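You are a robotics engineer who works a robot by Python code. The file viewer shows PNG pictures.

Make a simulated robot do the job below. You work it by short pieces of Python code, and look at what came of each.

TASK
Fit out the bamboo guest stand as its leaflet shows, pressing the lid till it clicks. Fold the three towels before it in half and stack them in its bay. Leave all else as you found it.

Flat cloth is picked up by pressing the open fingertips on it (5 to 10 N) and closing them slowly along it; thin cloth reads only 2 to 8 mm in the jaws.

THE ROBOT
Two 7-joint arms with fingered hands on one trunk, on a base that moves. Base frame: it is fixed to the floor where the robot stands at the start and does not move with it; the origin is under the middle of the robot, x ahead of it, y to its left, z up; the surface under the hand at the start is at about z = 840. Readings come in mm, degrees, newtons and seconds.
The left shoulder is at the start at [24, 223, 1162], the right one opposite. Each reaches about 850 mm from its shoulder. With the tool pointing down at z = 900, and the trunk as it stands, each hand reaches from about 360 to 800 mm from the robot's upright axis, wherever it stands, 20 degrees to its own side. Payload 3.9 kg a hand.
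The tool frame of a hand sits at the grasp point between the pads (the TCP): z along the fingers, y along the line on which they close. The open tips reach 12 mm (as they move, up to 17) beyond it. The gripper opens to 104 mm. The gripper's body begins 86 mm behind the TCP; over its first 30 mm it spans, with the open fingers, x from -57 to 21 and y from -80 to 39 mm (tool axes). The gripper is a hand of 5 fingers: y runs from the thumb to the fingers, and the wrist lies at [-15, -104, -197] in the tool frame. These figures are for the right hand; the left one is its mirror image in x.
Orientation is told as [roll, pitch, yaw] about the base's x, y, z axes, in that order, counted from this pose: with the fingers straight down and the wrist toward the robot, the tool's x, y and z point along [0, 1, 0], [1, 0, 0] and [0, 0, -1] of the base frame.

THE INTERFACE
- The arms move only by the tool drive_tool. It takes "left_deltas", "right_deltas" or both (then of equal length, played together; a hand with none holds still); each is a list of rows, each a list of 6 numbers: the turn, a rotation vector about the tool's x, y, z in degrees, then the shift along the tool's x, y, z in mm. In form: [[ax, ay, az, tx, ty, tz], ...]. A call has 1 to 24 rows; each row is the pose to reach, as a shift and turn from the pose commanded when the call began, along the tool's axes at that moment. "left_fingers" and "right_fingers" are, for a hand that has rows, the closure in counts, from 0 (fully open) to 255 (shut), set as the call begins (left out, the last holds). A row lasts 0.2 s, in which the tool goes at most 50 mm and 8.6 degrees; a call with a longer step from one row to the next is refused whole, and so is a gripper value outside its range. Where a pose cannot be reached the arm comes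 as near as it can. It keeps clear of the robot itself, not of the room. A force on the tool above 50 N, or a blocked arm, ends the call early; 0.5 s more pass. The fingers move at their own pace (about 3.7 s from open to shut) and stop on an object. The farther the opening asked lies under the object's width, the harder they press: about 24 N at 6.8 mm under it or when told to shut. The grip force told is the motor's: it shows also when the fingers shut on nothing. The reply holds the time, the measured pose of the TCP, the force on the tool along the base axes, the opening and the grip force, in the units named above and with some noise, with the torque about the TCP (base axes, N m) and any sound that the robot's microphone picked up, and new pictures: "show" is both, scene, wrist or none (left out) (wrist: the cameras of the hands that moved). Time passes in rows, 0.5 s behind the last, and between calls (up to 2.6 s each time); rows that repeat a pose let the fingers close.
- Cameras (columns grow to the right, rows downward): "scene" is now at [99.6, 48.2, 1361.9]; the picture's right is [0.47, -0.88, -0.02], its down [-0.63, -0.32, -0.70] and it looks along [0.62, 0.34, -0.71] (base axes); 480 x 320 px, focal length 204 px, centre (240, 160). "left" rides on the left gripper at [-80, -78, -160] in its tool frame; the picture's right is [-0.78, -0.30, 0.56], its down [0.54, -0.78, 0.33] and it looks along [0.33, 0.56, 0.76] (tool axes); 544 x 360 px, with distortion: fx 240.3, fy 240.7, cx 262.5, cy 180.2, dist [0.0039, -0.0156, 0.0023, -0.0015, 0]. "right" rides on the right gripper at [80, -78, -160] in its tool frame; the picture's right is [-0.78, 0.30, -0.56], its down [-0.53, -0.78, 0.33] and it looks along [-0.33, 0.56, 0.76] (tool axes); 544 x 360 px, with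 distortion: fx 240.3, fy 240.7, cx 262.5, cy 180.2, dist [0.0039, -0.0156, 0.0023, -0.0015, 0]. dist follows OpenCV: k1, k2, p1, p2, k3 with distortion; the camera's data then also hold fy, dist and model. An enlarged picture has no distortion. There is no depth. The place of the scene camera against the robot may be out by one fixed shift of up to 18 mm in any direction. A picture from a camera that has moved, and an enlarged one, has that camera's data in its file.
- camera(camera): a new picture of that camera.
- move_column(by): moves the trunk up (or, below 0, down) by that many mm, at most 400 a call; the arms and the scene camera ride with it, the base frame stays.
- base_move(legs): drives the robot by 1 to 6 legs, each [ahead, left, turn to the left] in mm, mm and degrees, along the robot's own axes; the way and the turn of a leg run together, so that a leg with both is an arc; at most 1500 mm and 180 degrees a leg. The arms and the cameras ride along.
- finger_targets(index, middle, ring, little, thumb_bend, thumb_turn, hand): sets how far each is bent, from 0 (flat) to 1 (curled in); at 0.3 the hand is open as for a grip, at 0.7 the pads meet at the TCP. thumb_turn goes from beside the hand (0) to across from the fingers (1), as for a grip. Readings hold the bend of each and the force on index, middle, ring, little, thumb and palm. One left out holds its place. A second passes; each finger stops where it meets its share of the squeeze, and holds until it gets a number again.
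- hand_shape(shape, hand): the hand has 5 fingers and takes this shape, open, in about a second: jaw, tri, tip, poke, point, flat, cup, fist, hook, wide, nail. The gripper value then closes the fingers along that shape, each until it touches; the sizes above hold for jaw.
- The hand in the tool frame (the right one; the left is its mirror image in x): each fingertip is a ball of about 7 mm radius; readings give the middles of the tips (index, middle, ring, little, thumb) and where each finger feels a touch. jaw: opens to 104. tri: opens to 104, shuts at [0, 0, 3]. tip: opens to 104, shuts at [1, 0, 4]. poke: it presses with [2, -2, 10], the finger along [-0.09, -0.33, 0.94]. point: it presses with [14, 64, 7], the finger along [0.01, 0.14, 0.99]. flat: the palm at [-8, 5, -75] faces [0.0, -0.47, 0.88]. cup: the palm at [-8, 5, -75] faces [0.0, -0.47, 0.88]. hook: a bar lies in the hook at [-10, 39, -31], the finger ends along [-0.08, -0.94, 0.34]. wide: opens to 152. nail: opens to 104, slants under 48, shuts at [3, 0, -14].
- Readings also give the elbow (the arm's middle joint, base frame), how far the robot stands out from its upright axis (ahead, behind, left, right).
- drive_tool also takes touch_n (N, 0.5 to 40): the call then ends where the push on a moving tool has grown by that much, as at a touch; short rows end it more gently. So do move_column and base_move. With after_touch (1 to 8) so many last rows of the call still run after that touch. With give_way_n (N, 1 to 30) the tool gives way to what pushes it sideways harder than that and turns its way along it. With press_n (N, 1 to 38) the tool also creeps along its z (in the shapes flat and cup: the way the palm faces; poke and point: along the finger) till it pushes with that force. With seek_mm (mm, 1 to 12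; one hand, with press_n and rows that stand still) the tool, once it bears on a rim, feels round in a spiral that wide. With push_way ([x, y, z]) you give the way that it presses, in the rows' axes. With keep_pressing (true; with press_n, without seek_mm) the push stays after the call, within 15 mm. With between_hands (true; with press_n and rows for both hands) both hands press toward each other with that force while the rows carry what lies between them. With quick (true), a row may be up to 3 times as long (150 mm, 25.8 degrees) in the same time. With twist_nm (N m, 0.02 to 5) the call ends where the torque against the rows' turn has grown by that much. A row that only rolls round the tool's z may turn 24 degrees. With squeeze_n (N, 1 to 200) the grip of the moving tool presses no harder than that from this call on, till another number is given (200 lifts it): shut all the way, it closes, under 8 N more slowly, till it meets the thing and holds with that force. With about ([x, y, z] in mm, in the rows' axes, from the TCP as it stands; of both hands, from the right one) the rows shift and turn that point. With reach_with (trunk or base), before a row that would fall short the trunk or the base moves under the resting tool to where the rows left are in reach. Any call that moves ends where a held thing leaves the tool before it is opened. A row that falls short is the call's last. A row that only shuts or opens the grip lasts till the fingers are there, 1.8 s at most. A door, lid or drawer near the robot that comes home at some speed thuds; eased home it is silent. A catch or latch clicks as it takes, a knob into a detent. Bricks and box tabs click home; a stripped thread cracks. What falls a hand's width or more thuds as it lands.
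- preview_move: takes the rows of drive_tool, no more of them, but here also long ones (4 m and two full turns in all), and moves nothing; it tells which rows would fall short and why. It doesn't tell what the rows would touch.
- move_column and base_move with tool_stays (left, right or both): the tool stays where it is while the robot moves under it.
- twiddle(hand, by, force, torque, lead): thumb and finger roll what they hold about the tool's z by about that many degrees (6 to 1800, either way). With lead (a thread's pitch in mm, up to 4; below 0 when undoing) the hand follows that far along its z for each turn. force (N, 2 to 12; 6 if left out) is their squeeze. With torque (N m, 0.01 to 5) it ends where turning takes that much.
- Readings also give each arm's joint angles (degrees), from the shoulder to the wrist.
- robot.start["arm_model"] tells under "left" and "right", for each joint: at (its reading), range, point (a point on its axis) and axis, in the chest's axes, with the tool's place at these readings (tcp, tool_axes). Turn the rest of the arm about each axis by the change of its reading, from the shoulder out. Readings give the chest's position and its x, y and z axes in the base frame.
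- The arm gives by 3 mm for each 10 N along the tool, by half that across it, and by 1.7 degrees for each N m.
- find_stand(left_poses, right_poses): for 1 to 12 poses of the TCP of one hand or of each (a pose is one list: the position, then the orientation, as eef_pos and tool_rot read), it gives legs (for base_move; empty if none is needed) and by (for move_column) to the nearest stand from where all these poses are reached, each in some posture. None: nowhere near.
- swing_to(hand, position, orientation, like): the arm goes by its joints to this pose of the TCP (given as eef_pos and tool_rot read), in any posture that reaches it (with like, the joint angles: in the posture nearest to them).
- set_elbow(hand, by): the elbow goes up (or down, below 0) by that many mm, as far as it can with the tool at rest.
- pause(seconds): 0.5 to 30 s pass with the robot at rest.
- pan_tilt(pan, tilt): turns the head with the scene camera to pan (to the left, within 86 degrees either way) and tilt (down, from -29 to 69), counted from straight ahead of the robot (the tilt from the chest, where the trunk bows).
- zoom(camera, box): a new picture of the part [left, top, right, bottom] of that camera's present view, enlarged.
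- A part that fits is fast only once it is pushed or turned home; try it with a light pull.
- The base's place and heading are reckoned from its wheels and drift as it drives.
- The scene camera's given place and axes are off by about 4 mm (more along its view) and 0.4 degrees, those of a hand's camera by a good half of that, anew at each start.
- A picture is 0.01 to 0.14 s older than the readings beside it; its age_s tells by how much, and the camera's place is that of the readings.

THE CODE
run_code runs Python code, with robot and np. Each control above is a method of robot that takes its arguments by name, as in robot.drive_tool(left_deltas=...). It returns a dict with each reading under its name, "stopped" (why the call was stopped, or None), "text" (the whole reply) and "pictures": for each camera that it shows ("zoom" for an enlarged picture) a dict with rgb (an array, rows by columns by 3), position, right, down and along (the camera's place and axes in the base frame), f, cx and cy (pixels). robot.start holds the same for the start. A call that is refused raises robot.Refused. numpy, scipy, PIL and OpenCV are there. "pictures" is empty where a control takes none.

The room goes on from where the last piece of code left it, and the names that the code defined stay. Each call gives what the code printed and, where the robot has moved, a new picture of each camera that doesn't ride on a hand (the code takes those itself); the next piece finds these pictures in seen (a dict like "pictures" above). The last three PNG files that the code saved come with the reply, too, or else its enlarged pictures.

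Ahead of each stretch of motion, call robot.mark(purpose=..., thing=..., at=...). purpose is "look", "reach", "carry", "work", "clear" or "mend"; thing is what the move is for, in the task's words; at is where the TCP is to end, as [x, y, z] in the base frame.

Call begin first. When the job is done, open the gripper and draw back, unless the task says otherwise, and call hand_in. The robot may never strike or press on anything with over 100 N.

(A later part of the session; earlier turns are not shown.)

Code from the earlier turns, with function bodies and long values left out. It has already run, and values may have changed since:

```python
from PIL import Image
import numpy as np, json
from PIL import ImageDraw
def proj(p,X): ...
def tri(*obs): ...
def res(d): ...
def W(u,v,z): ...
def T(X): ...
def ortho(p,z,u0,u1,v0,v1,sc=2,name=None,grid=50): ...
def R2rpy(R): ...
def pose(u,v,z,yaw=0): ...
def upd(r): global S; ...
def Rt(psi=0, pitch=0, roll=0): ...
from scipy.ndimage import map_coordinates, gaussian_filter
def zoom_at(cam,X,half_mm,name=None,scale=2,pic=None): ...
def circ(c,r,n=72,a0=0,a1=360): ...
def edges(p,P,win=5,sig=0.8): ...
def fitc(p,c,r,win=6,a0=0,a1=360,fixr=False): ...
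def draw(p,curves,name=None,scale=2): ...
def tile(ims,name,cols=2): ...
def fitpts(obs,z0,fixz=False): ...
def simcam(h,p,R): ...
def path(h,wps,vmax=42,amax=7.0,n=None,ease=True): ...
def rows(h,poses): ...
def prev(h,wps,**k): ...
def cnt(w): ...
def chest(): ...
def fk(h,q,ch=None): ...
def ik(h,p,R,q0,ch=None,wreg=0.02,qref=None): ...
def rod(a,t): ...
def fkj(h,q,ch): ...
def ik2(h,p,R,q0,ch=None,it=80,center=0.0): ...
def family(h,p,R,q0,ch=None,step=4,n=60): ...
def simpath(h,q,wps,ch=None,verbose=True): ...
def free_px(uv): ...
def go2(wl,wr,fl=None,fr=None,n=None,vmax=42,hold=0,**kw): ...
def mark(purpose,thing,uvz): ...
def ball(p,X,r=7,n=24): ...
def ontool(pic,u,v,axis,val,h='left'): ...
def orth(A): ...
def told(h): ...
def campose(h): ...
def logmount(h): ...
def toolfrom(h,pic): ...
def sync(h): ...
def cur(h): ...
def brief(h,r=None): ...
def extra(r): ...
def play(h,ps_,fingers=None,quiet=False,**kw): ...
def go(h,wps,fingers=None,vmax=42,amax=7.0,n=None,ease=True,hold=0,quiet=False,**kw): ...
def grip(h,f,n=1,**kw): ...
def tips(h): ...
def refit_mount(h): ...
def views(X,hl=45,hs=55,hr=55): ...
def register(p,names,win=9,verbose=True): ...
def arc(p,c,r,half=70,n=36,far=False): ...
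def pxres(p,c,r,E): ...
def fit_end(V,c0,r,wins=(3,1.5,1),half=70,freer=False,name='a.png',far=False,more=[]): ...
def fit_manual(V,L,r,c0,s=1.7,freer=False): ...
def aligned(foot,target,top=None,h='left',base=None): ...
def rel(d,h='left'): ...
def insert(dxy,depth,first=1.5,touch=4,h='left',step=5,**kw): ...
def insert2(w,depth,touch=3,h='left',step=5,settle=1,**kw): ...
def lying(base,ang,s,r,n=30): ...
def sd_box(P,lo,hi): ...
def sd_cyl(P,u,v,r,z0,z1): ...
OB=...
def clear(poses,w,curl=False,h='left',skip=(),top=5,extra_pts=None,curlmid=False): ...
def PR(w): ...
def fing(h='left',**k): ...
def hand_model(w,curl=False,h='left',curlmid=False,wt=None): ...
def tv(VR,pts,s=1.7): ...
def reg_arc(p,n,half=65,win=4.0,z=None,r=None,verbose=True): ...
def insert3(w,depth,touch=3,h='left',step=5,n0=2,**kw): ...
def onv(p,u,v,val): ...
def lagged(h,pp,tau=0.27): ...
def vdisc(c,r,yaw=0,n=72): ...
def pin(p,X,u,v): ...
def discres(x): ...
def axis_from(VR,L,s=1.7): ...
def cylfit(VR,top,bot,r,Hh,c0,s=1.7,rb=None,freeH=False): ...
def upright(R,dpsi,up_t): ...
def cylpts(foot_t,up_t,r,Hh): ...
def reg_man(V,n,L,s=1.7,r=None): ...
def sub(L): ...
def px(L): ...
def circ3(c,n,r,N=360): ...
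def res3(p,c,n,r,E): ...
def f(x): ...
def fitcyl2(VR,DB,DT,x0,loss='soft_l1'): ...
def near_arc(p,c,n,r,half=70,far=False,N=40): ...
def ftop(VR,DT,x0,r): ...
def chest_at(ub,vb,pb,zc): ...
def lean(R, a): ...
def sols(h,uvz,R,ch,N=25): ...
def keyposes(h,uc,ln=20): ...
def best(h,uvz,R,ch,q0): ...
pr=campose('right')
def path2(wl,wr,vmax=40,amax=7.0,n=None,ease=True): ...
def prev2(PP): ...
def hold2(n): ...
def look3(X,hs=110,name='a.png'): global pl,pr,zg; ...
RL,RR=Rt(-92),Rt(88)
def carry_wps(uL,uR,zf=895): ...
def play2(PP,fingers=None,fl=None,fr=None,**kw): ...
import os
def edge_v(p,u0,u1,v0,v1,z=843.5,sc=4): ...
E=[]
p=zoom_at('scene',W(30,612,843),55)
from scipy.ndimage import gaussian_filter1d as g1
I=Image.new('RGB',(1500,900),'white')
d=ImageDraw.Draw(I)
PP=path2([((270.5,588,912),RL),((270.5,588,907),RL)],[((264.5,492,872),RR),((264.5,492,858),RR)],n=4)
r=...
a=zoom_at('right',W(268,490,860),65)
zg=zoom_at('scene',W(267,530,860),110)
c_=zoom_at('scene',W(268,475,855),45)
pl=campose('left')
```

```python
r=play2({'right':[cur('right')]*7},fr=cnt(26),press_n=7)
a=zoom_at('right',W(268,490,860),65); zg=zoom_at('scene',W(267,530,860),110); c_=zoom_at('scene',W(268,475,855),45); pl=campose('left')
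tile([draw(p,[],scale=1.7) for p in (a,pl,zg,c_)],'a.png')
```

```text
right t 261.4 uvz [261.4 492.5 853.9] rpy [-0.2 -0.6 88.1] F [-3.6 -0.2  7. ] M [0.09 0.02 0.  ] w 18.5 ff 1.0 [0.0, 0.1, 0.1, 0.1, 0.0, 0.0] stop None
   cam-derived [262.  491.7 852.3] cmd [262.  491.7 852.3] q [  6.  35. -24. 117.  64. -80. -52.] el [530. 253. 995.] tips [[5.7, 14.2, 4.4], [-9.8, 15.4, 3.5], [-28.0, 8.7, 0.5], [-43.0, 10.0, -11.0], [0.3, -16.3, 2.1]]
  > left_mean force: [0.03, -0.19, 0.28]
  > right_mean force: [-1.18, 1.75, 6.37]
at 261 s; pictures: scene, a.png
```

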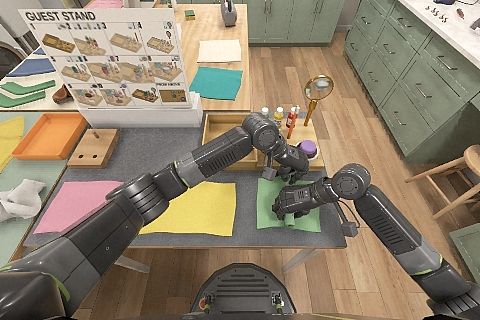

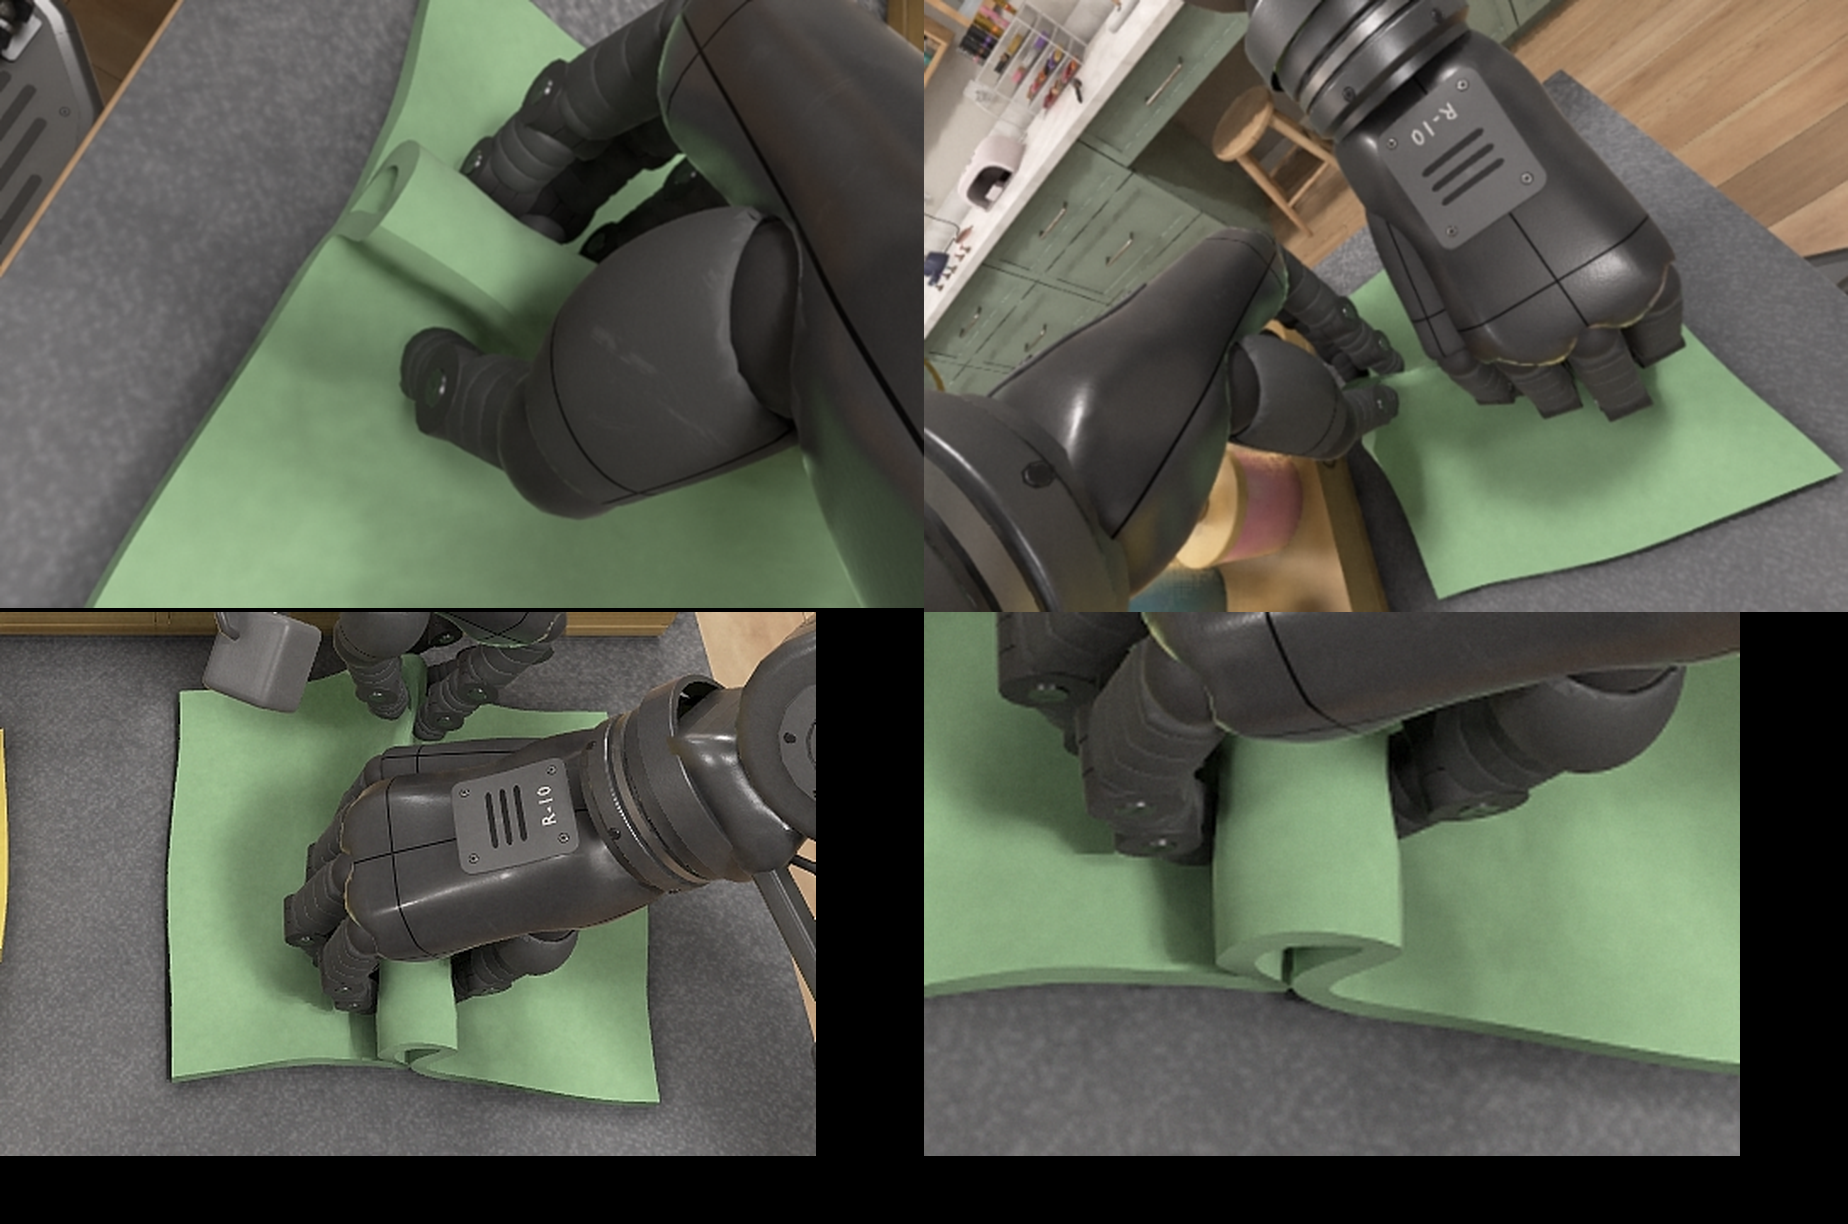

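```python
r=play2({'right':[cur('right')]*4},fr=255,press_n=4,squeeze_n=8)
a=zoom_at('right',W(268,490,860),65); zg=zoom_at('scene',W(267,530,860),110); c_=zoom_at('scene',W(268,475,855),45); pl=campose('left')
tile([draw(p,[],scale=1.7) for p in (a,pl,zg,c_)],'a.png')
```

```text
right t 262.6 uvz [262.  493.  854.2] rpy [-0.2 -0.4 88.1] F [-2.6  0.3  4. ] M [0.02 0.02 0.04] w 9.2 ff 8.2 [0.0, 0.1, 0.1, 0.0, 0.1, 0.0] stop None
   cam-derived [262.8 492.3 852.7] cmd [262.8 492.3 852.7] q [  6.  35. -24. 117.  64. -80. -52.] el [530. 254. 995.] tips [[6.3, 7.9, 3.8], [-10.8, 8.8, 3.7], [-27.9, 5.0, 1.1], [-42.5, 6.3, -12.9], [1.0, -10.5, 0.9]]
  > left_mean force: [0.0, -0.22, 0.26]
  > right_mean force: [-1.29, 1.85, 4.31]
at 263 s; pictures: scene, a.png
```

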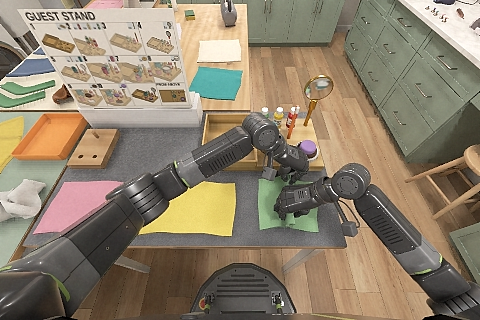

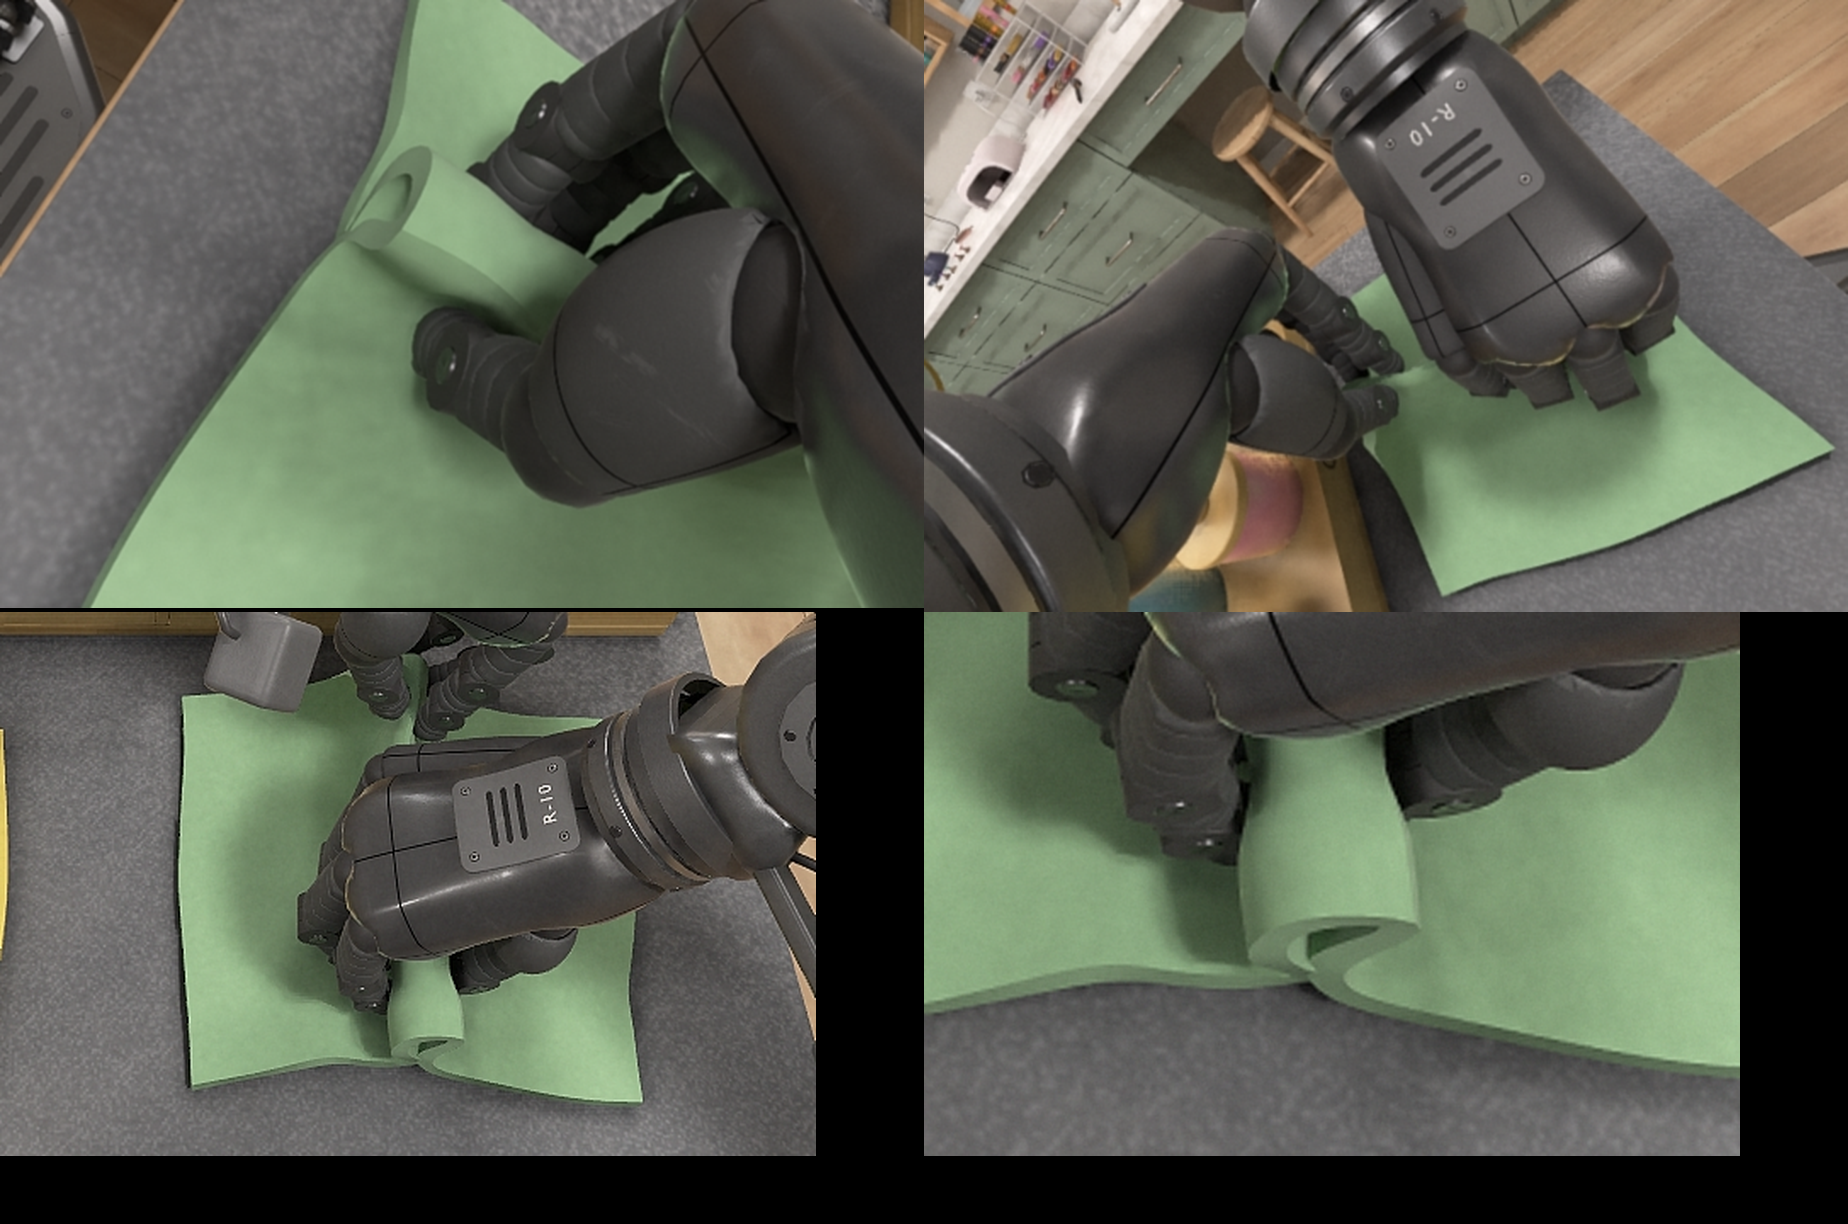

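```python
mark('mend','green towel',(273,586,882))
PP={'left':path('left',[((272,587,884),RL)],n=11)}
r=play2(PP,fl=cnt(66))
b=zoom_at('left',W(272,595,860),70); zg=zoom_at('scene',W(267,530,860),110); d_=zoom_at('scene',W(272,610,860),50)
ortho(zg,843.5,110,420,430,650,2.75,'t.png',grid=25)
tile([draw(p,[],scale=1.7) for p in (b,campose('left'),d_)]+[Image.open('t.png').copy()],'a.png'); os.remove('t.png')
```

```text
left t 265.2 uvz [271.7 586.7 883.8] rpy [  0.1   0.1 -91.8] F [0.4 0.  0.4] M [ 0.06  0.04 -0.01] w 66.0 ff 0.1 [0.0, 0.0, 0.1, 0.0, 0.0, 0.0] stop None
   cam-derived [271.8 586.8 883.7] cmd [272. 587. 884.] q [ 46.   2. -63.  80.  61. -68. -32.] el [ -92.  451. 1046.] tips [[-6.7, 40.4, 4.6], [10.4, 39.9, 4.6], [26.9, 40.1, 1.1], [42.3, 40.2, -12.0], [-0.3, -41.1, 2.8]]
at 265 s; pictures: scene, a.png
```

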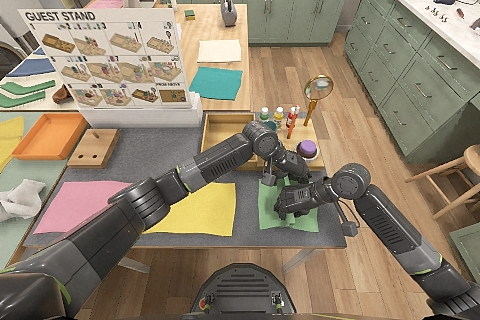

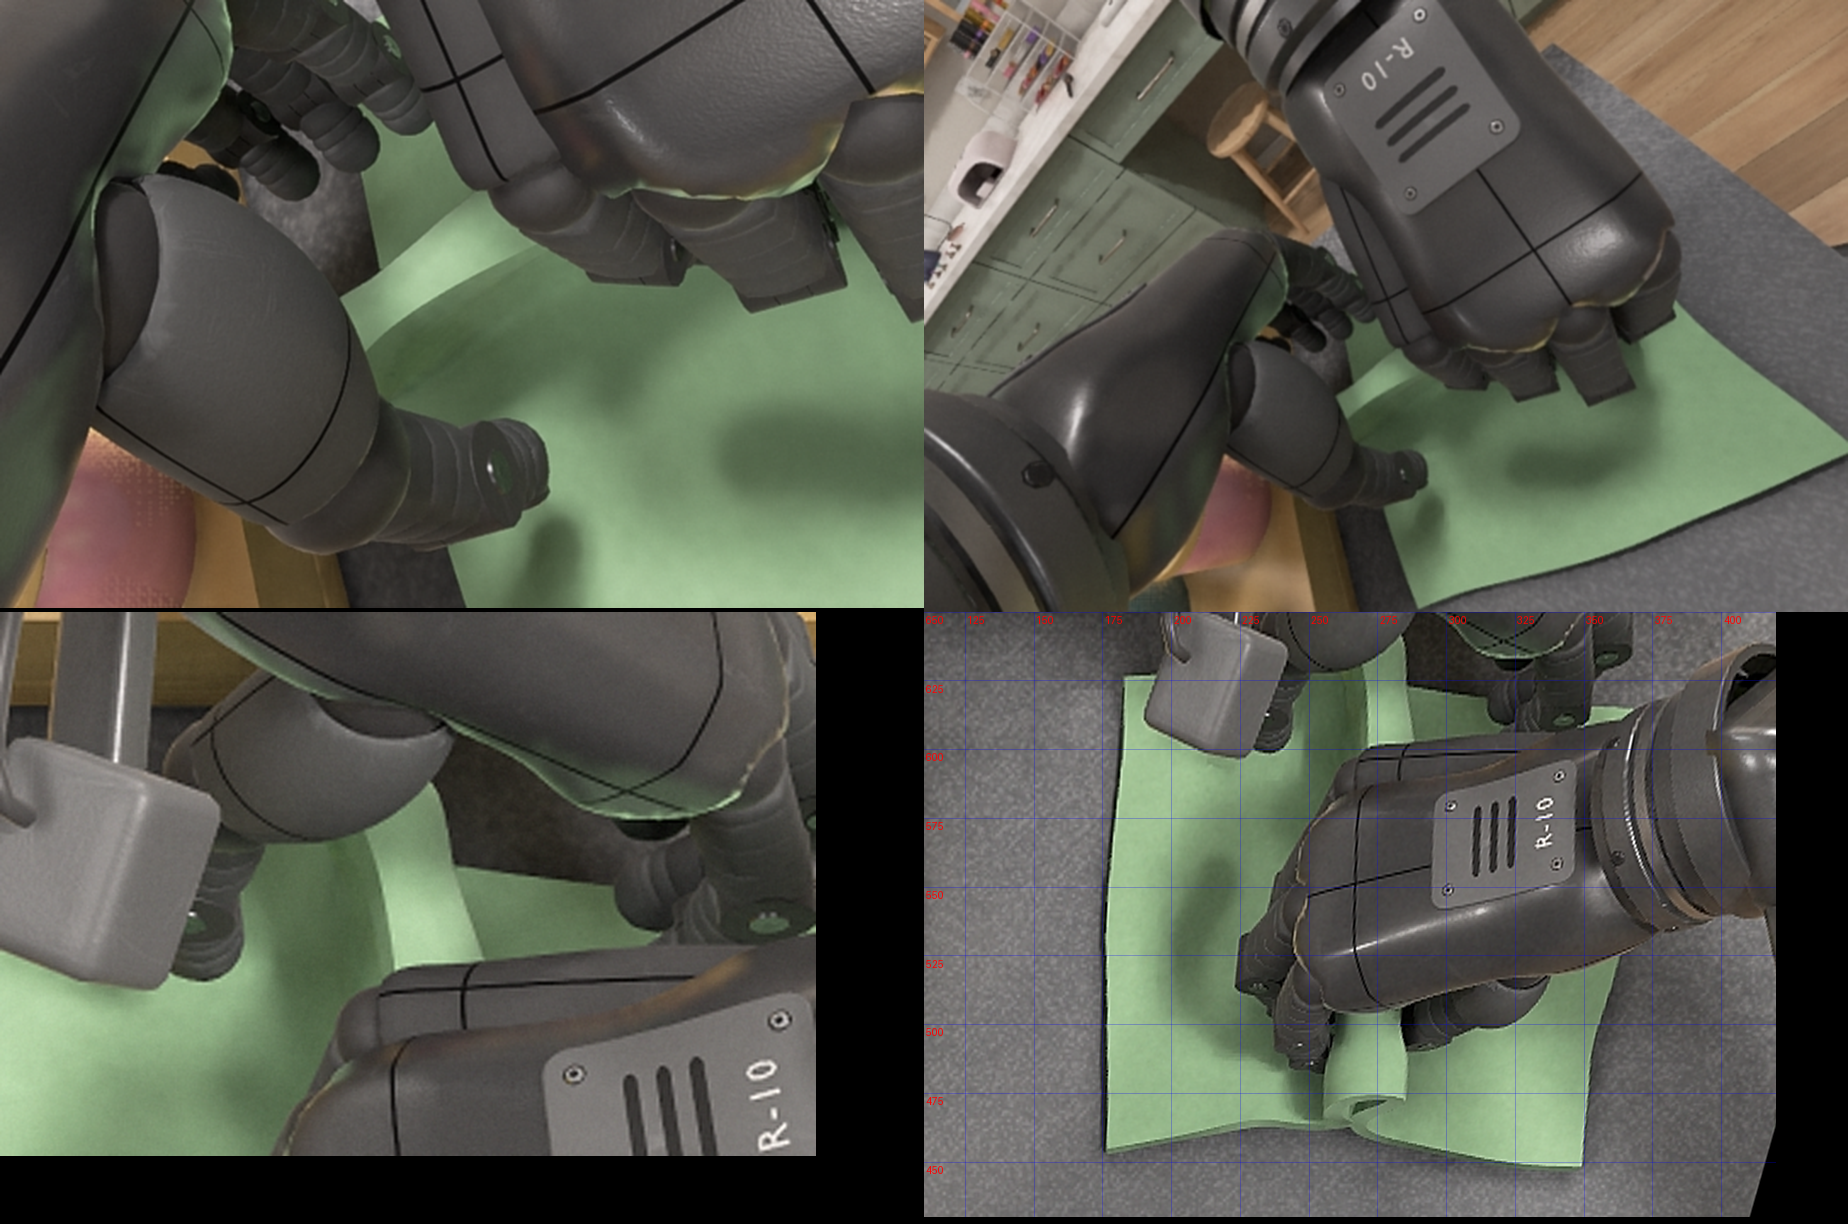

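```python
mark('mend','green towel',(275,590,857))
r=play2({'left':path('left',[((275,590,857),RL)],n=4)},fl=cnt(46))
r=play2({'left':[cur('left')]*10},fl=255,squeeze_n=8)
b=zoom_at('left',W(272,595,860),70); zg=zoom_at('scene',W(267,530,860),110); d_=zoom_at('scene',W(272,610,860),50)
ortho(zg,843.5,110,420,430,650,2.75,'t.png',grid=25)
tile([draw(p,[],scale=1.7) for p in (b,campose('right'),d_)]+[Image.open('t.png').copy()],'a.png'); os.remove('t.png')
```

```text
left t 266.4 uvz [275.4 589.5 857. ] rpy [  0.1   0.1 -91.8] F [ 0.2 -0.3  0.9] M [ 0.06  0.02 -0.01] w 45.5 ff 0.0 [0.0, 0.0, 0.1, 0.0, 0.0, 0.0] stop None
   cam-derived [275.4 589.7 856.9] cmd [275. 590. 857.] q [ 45.   1. -64.  75.  60. -65. -35.] el [ -85.  445. 1039.] tips [[-6.0, 28.7, 4.0], [10.1, 29.5, 3.9], [27.0, 30.8, -0.4], [42.5, 33.3, -12.3], [-0.7, -31.7, 2.8]]
left t 270.4 uvz [275.2 589.5 857.8] rpy [  0.1   0.1 -91.8] F [ 0.5 -1.   2.8] M [0.06 0.01 0.  ] w 0.0 ff 7.6 [0.1, 0.1, 0.0, 0.0, 0.0, 0.0] stop None
   cam-derived [275.3 589.6 857.8] cmd [275. 590. 857.] q [ 45.   1. -64.  75.  60. -65. -35.] el [ -85.  446. 1040.] tips [[-5.9, 3.9, 3.5], [10.9, 3.9, 4.6], [27.2, -0.3, -0.4], [43.5, 2.1, -11.8], [0.4, -14.7, 4.5]]
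  > left_mean force: [-0.28, -0.55, 2.03]
  > right_mean force: [-1.3, 1.69, 3.99]
at 270 s; pictures: scene, a.png
```

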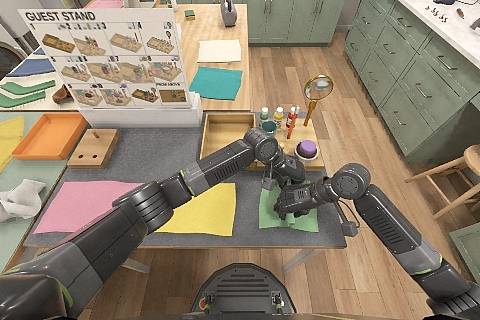

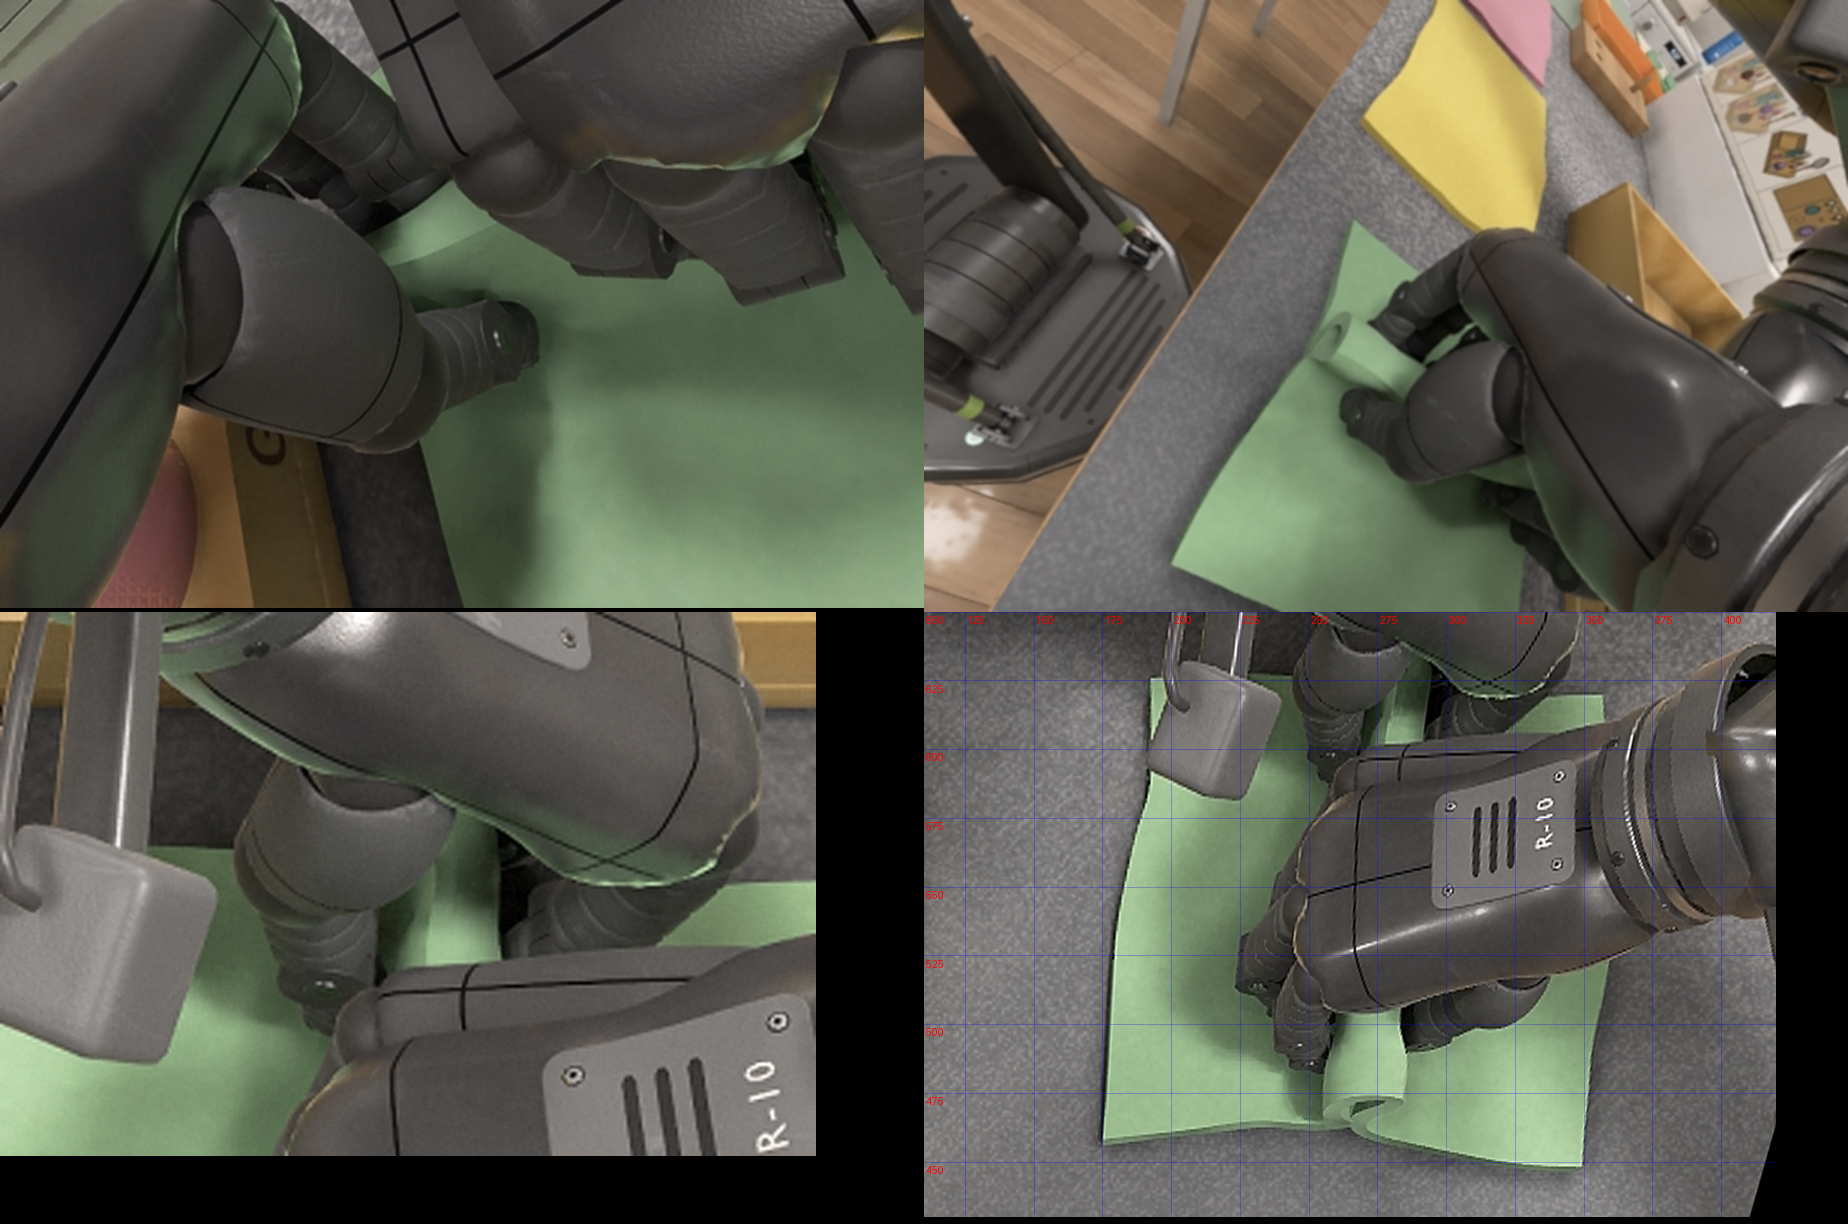

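```python
mark('work','green towel',(272,590,990))
pL=T(cur('left')[0]); pR=T(cur('right')[0]); print(pL,pR)
PP=path2([((274,590,900),RL),((268,590,990),Rt(-90))],[((262.5,492.3,898),RR),((263,492,990),Rt(90))],n=9)
r=play2(PP)
look3((265,530,940),110)
```

```text
[275. 590. 857.] [262.8 492.3 852.7]
left t 273.5 uvz [268.4 589.2 989.1] rpy [ -0.2   0.2 -90. ] F [ 0.3 -0.4  0.1] M [0.05 0.   0.01] w 0.0 ff 7.7 [0.1, 0.1, 0.0, 0.1, 0.0, 0.1] stop None
   cam-derived [268.2 589.2 988.9] cmd [268. 590. 990.] q [ 54.   2. -58.  89.  64. -79. -21.] el [ -93.  480. 1082.] tips [[-5.9, 3.9, 3.5], [11.4, 3.0, 4.0], [27.2, -0.3, -0.4], [43.5, 2.1, -11.8], [0.5, -12.5, 4.1]]
right t 273.5 uvz [263.6 492.6 989. ] rpy [ 0.3  0.1 89.7] F [-0.3  0.1 -0.5] M [ 0.   -0.02 -0.01] w 6.8 ff 7.9 [0.1, 0.0, 0.0, 0.0, 0.1, 0.1] stop None
   cam-derived [264.5 491.7 987.4] cmd [263. 492. 990.] q [ 21.  36. -20. 129.  77. -97. -34.] el [ 538.  321. 1021.] tips [[5.9, 7.7, 3.7], [-12.2, 8.6, 4.2], [-27.9, 3.7, 1.3], [-41.7, 5.7, -12.6], [0.7, -10.1, 2.0]]
at 274 s; pictures: scene, a.png
```

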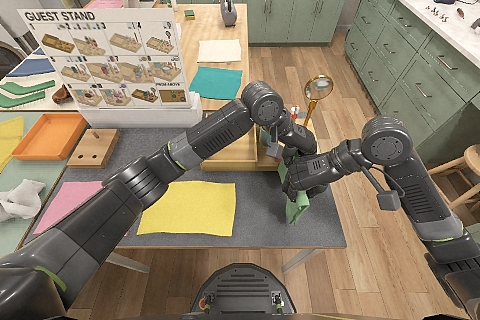

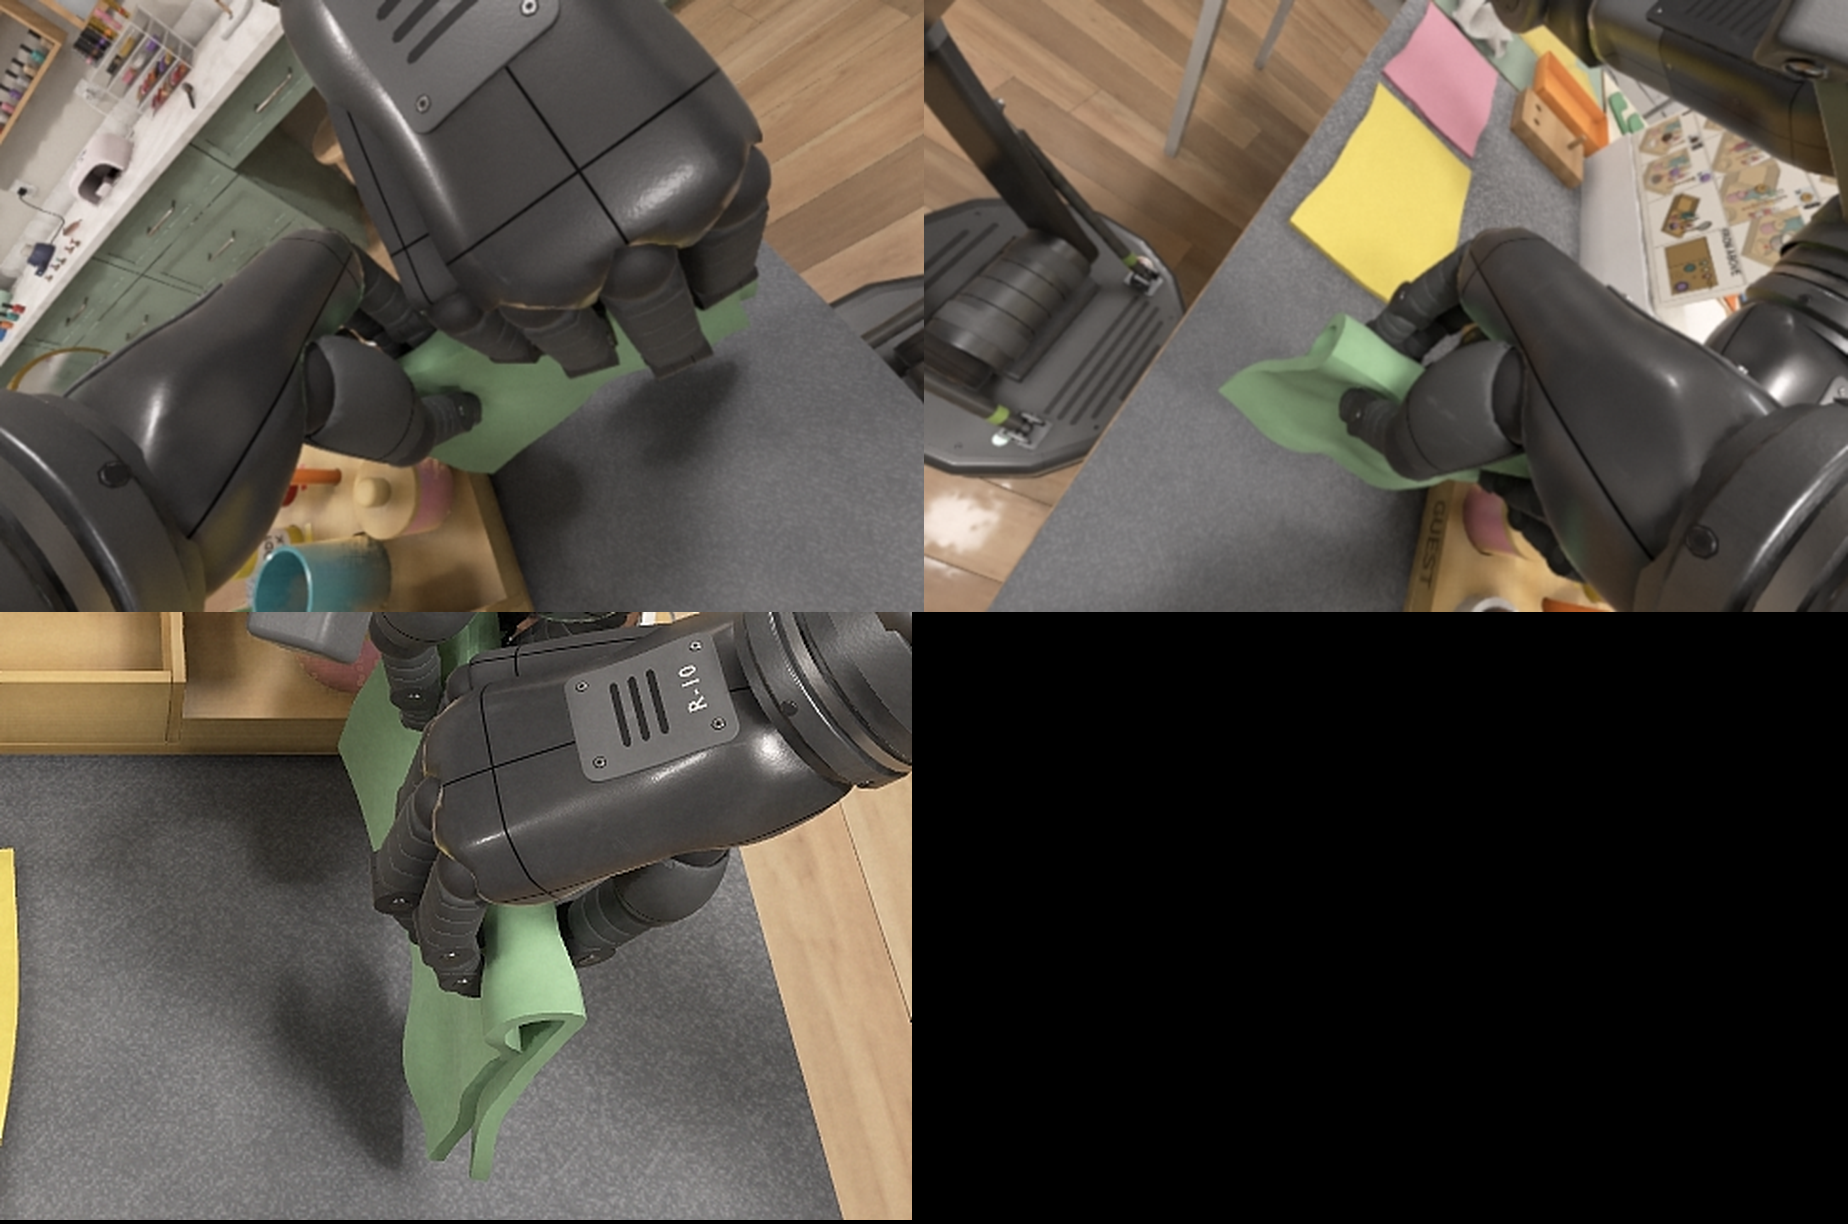

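```python
X,e=tri((pr,295/1.7,390/1.7),(zg,480/1.9,(1178-612)/1.9)); print('near corner, right layer',T(X),e)
X,e=tri((pl,492/1.7,473/1.7),(zg,339/1.9,(747-612)/1.9)); print('far corner, left layer',T(X),e)
zb=zoom_at('scene',W(80,777,880),130)
box=np.vstack([np.linspace(W(*a),W(*b),30) for a,b in [((-10,669,902),(171,669,902)),((171,669,902),(171,885,902)),((171,885,902),(-10,885,902)),((-10,885,902),(-10,669,902))]])
tile([draw(p,[box],scale=1.9) for p in (zb,campose('left'),campose('right'))],'a.png')
```

```text
near corner, right layer [271.5 449.9 893.4] [0.0, 0.0]
far corner, left layer [242.6 631.6 893.3] [2.3, 2.3]
at 274 s; pictures: none, as the robot has not moved
```

```python
tile([draw(p,[box],scale=1.9) for p in (zb,)],'b.png',cols=1)
print(os.listdir('.'), proj(zb,box)[::30])
```

```text
['l1.png', 'now.json', '.link', 'r1.png', 'cr.png', 'l2.png', '.new', 'a.png', '.mark', 'c.png', '.shown', 'z3.png', 'z1.png', 'o1.png', 'l0.png', 'printed.txt', 'l4.png', 'cl.png', 'o2.png', 'r2.png', 'pics', 'z2.png', 'cs.png', 'b.png'] [[110.6 253. ]
 [359.5 252.9]
 [348.4  47.6]
 [138.   47.7]]
at 274 s; pictures: b.png
```

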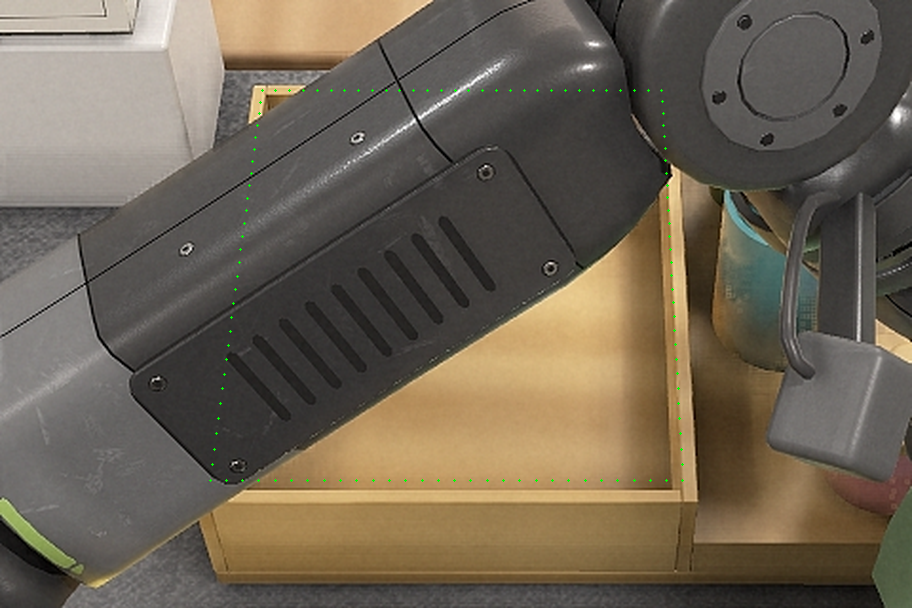

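```python
def lag2(h,pp): return lagged(h,pp)
OB['floor']=('b',(-10,669,840),(171,885,846))
LL,LR=lean(Rt(-90),10),lean(Rt(90),3)
dv=97.5
def pair(u,v,z,RL_=None,RR_=None,du=-3): return ((u,v,z),RL_),((u+du,v-dv,z),RR_)
W1=[pair(200,593,1026,Rt(-90),Rt(90)),pair(150,690,1032),pair(143,810,1026,LL,LR),pair(143,825,990),pair(143,825,957)]
PP=path2([w[0] for w in W1],[w[1] for w in W1],vmax=30); print(len(PP['left']))
for h in PP: clear(lagged(h,PP[h]),10,h=h,top=4)
prev2(PP)
arcw=[pair(143,825,957,LL,LR),pair(132,825,946),pair(108,825,934),pair(82,825,913),pair(58,825,886)]
for i,h in enumerate(('left','right')):
    ps_=[(W(*w[i][0]),(LL,LR)[i]) for w in arcw]; clear(ps_,10,h=h,top=3); clear(ps_[-1:],60,h=h,top=3)
Q=path2([w[0] for w in W1+arcw[1:]],[w[1] for w in W1+arcw[1:]],vmax=40); prev2(Q)
```

```text
14
clearance [((22.8, 'middle', 90), 'green'), ((36.0, 'index', 90), 'tumbler'), ((46.4, 'index', 90), 'wallR'), ((62.4, 'ring', 90), 'wallB')]
clearance [((39.4, 'thumb', 90), 'tumbler'), ((49.0, 'thumb', 90), 'wallR'), ((66.5, 'index', 90), 'wallF'), ((75.8, 'thumb', 90), 'deck')]
14 every row is in reach
clearance [((13.3, 'little', 4), 'wallB'), ((18.9, 'wrist', 4), 'leaflet2'), ((22.1, 'middle', 0), 'green')]
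clearance [((10.6, 'thumb', 0), 'wallL'), ((13.3, 'little', 0), 'wallB'), ((18.9, 'wrist', 0), 'leaflet2')]
clearance [((20.5, 'middle', 4), 'wallL'), ((28.5, 'index', 4), 'floor'), ((34.5, 'index', 4), 'table')]
clearance [((8.0, 'middle', 0), 'wallL'), ((28.5, 'index', 0), 'floor'), ((34.5, 'index', 0), 'table')]
14 every row is in reach
at 274 s; pictures: scene
```

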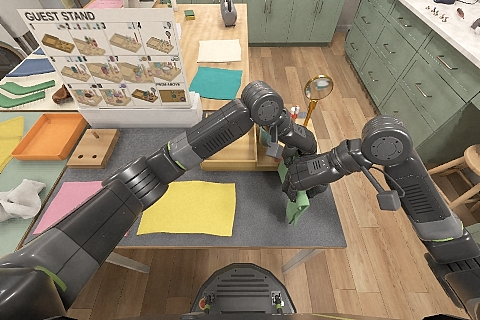

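```python
LL,LR=lean(Rt(-90),14),lean(Rt(90),3)
W1=[pair(200,593,1026,Rt(-90),Rt(90)),pair(150,690,1032),pair(143,810,1026,LL,LR),pair(143,825,990),pair(143,825,958)]
PP=path2([w[0] for w in W1],[w[1] for w in W1],vmax=26)
mark('carry','green towel',(143,825,958))
r=play2(PP)
look3((110,777,900),130)
```

```text
left t 278.8 uvz [143.3 824.6 957.3] rpy [ 14.1   0.  -89.8] F [ 0.6 -1.2  0.6] M [ 0.1  -0.04  0.05] w 0.0 ff 7.9 [0.1, 0.0, 0.0, 0.1, 0.0, 0.0] stop None
   cam-derived [143.1 824.6 957.3] cmd [143. 825. 958.] q [ 66.   1. -48.  40.  72. -67. -72.] el [ -88.  513. 1144.] tips [[-5.9, 3.9, 3.5], [11.4, 3.0, 4.0], [27.2, -0.3, -0.4], [43.5, 2.1, -11.8], [0.5, -12.5, 4.1]]
right t 278.8 uvz [141.4 728.3 956. ] rpy [-2.4  0.4 89.9] F [-0.5  0.2 -0.4] M [-0.01 -0.06 -0.01] w 6.8 ff 8.2 [0.0, 0.1, 0.1, 0.0, 0.1, 0.1] stop None
   cam-derived [142.4 727.6 954.4] cmd [140.  727.5 958. ] q [ 54.  11. -42.  68.  69. -82. -54.] el [ 400.  480. 1088.] tips [[5.9, 7.7, 3.7], [-12.2, 8.6, 4.2], [-27.9, 3.7, 1.3], [-41.7, 5.7, -12.6], [0.7, -10.1, 2.0]]
at 279 s; pictures: scene, a.png
```

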